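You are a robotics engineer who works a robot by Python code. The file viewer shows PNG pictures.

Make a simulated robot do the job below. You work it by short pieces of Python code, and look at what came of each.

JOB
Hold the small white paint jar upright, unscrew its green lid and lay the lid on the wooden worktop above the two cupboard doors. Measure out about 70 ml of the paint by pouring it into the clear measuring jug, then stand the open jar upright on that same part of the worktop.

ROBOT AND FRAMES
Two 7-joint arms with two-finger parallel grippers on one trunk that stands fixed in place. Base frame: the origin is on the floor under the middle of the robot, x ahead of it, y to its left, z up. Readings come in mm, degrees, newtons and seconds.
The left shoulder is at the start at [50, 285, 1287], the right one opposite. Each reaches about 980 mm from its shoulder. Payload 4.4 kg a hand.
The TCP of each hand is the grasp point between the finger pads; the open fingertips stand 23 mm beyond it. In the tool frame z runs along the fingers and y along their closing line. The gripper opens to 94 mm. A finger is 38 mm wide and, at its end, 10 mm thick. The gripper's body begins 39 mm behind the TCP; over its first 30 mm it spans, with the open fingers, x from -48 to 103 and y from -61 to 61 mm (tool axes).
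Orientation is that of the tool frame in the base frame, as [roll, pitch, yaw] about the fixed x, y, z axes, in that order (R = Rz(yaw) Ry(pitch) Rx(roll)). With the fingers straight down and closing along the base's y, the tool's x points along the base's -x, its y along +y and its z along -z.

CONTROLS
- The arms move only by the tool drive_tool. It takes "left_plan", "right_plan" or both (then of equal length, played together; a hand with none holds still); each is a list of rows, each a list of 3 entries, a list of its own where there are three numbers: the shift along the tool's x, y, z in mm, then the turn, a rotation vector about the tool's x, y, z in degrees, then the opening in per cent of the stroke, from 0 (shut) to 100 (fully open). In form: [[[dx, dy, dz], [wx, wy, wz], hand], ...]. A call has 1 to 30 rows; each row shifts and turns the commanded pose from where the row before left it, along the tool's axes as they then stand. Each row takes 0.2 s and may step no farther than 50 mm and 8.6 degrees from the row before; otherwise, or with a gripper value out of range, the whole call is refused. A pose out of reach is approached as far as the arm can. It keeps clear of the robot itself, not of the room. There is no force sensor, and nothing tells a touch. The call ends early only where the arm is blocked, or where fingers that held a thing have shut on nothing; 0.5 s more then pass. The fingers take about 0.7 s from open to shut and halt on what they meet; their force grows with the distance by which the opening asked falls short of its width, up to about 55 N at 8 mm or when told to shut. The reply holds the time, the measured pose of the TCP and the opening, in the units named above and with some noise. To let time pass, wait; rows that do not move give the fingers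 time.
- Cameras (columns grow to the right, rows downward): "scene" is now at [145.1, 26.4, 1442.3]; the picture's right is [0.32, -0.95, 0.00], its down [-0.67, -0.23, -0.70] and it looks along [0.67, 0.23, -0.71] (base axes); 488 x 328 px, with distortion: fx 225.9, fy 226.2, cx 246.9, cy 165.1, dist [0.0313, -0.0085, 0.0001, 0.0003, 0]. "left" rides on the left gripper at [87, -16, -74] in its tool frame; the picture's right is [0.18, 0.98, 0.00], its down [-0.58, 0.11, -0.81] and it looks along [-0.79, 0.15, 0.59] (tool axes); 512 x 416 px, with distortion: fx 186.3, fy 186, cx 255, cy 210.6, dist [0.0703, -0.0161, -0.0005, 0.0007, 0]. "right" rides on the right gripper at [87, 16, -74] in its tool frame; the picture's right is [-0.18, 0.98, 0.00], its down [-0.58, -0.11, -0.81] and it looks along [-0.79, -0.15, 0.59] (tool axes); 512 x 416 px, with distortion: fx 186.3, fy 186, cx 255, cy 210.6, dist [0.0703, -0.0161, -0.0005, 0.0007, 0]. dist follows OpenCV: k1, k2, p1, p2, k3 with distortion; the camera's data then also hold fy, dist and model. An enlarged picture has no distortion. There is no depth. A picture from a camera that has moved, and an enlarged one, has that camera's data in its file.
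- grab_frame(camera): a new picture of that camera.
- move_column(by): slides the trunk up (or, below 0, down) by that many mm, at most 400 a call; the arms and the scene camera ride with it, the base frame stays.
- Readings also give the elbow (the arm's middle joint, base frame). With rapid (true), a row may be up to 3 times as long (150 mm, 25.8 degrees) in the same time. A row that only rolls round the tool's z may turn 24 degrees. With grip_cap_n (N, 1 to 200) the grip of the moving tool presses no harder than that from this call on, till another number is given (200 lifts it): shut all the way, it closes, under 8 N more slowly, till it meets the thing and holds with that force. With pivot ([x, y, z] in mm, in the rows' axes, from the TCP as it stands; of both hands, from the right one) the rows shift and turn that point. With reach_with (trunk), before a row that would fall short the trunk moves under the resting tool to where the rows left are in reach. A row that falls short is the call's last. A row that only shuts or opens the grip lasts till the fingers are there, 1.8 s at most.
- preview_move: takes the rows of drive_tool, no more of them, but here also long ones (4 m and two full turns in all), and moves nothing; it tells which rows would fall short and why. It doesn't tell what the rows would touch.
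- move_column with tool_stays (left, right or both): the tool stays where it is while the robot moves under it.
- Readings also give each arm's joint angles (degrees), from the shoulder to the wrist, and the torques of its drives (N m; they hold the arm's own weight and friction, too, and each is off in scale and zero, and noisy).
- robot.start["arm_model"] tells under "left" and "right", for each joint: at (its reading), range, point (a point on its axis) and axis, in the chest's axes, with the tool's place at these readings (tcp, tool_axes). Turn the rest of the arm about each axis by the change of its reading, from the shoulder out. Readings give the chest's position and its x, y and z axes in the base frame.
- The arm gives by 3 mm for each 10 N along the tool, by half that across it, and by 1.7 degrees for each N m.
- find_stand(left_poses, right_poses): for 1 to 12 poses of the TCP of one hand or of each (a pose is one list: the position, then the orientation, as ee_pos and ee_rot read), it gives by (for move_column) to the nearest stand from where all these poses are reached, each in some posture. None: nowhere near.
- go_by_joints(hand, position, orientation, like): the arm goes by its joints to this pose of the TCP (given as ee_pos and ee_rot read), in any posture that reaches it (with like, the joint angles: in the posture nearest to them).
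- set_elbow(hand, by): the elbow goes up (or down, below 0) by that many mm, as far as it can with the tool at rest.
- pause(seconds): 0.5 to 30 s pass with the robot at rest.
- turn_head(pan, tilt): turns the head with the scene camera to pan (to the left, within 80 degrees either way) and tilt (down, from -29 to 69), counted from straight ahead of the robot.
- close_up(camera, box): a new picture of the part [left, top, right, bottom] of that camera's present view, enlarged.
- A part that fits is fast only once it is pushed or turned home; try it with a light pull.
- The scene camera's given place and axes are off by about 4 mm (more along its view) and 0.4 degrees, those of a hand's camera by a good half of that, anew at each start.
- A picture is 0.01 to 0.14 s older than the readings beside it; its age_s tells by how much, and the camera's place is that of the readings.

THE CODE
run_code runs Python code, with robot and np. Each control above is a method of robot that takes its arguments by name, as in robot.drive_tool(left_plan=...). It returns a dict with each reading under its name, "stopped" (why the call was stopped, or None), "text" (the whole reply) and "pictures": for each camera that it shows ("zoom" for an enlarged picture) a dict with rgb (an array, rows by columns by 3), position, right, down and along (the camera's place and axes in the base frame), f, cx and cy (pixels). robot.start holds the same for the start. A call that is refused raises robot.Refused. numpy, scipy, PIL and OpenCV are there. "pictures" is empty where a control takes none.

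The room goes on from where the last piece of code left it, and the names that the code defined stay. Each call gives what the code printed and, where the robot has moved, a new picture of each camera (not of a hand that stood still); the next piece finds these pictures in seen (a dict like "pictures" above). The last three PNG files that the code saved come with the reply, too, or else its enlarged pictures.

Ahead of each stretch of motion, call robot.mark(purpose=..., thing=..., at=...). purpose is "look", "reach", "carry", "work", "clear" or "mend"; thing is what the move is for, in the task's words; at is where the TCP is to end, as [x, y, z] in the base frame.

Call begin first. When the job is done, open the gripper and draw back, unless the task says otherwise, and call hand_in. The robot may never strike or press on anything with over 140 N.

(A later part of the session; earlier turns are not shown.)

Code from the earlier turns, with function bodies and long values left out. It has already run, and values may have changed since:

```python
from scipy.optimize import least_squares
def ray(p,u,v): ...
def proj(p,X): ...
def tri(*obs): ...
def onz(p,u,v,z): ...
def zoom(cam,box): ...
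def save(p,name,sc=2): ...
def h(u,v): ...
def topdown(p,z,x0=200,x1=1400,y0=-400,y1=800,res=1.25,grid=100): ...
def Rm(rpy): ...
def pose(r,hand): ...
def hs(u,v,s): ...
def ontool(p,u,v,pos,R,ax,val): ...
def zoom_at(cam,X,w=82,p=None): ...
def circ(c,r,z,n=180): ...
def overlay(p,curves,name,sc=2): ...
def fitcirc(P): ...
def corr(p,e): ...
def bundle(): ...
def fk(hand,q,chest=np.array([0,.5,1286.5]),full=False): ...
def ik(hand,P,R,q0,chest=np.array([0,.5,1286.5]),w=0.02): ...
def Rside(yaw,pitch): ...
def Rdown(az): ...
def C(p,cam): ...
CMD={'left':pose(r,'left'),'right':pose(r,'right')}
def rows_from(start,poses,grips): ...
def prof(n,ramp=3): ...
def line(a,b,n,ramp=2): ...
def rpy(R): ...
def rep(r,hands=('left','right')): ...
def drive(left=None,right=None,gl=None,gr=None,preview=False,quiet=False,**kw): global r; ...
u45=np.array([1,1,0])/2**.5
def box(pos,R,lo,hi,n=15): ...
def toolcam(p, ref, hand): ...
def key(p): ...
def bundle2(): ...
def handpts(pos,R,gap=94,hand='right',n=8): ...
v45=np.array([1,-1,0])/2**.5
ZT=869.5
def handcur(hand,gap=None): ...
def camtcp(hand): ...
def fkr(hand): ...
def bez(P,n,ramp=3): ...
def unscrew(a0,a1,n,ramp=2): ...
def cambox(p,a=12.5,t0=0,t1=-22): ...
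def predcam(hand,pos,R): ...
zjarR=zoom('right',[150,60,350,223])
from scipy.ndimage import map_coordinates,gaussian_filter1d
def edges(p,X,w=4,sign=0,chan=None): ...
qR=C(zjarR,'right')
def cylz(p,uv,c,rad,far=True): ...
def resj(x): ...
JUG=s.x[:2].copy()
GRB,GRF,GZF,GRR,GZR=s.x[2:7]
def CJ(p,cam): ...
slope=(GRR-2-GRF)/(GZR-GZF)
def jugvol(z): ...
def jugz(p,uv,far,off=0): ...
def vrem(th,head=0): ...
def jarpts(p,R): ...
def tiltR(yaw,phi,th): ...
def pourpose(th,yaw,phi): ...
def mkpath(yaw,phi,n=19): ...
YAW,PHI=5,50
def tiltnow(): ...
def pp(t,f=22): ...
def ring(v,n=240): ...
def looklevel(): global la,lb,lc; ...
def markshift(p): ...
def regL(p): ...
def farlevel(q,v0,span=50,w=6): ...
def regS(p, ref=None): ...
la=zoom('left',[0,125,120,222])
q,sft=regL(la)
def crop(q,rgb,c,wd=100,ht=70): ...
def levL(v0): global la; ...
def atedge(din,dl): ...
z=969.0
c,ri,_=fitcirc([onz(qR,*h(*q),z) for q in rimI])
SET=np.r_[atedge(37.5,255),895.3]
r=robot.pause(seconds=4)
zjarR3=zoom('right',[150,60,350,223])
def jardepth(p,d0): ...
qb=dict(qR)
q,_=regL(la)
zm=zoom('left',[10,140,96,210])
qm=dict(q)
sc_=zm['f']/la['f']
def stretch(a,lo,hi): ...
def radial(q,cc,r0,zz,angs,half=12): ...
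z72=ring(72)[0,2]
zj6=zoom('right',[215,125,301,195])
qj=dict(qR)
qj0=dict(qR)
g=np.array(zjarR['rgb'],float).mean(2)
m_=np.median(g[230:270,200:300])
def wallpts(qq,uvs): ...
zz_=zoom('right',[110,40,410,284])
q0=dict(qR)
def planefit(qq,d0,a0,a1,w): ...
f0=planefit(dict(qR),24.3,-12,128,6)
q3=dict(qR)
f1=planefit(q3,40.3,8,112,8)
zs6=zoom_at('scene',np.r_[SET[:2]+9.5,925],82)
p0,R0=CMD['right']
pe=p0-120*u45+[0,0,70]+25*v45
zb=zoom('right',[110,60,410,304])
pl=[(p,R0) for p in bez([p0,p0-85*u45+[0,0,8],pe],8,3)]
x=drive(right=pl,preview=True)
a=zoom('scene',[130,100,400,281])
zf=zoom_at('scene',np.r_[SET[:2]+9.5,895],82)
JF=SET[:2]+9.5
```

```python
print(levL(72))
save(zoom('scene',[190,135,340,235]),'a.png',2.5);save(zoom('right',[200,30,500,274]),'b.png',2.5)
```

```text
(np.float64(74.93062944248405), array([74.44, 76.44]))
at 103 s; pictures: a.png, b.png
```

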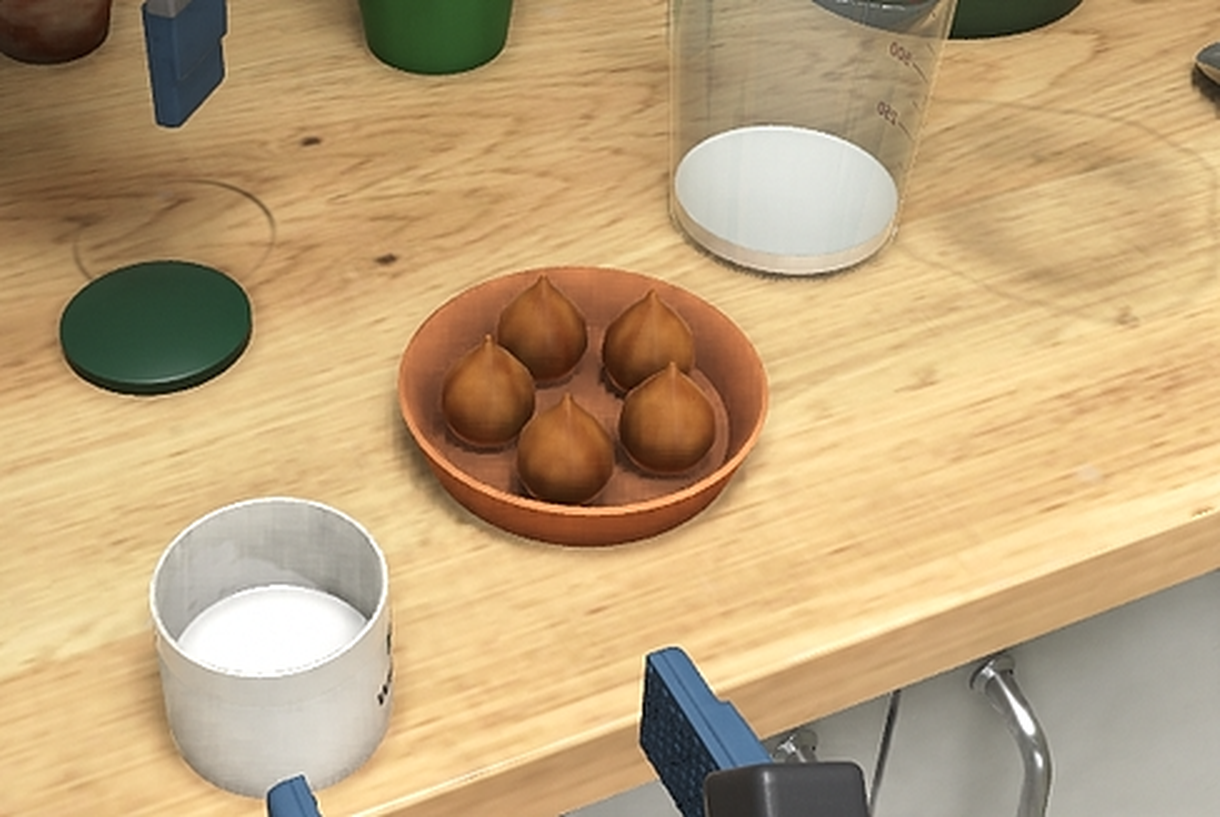

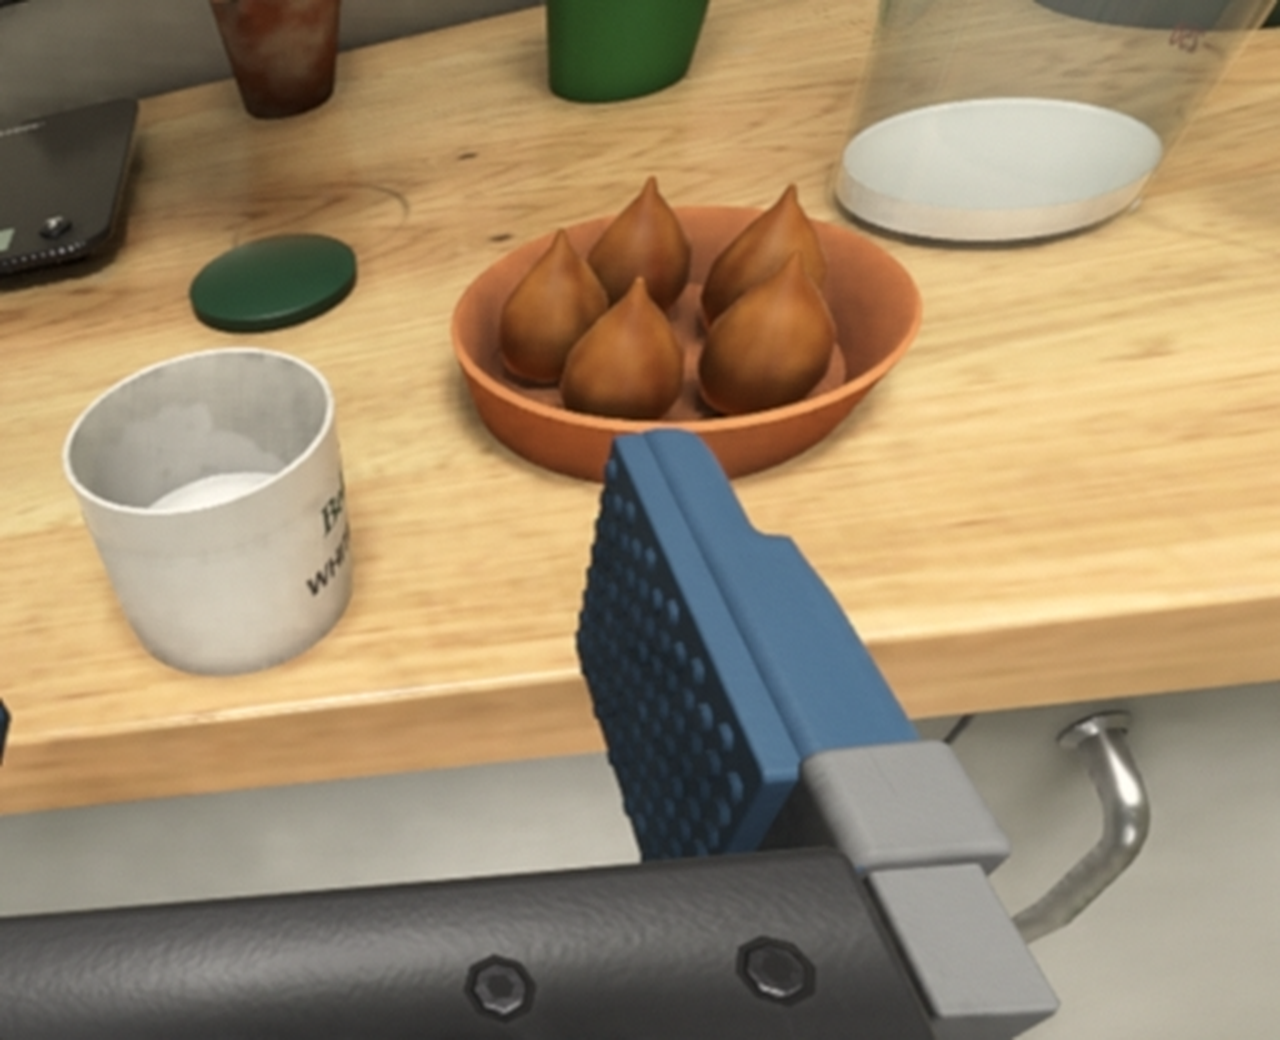

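Request:
hand_in()

```text
Handed in.
```

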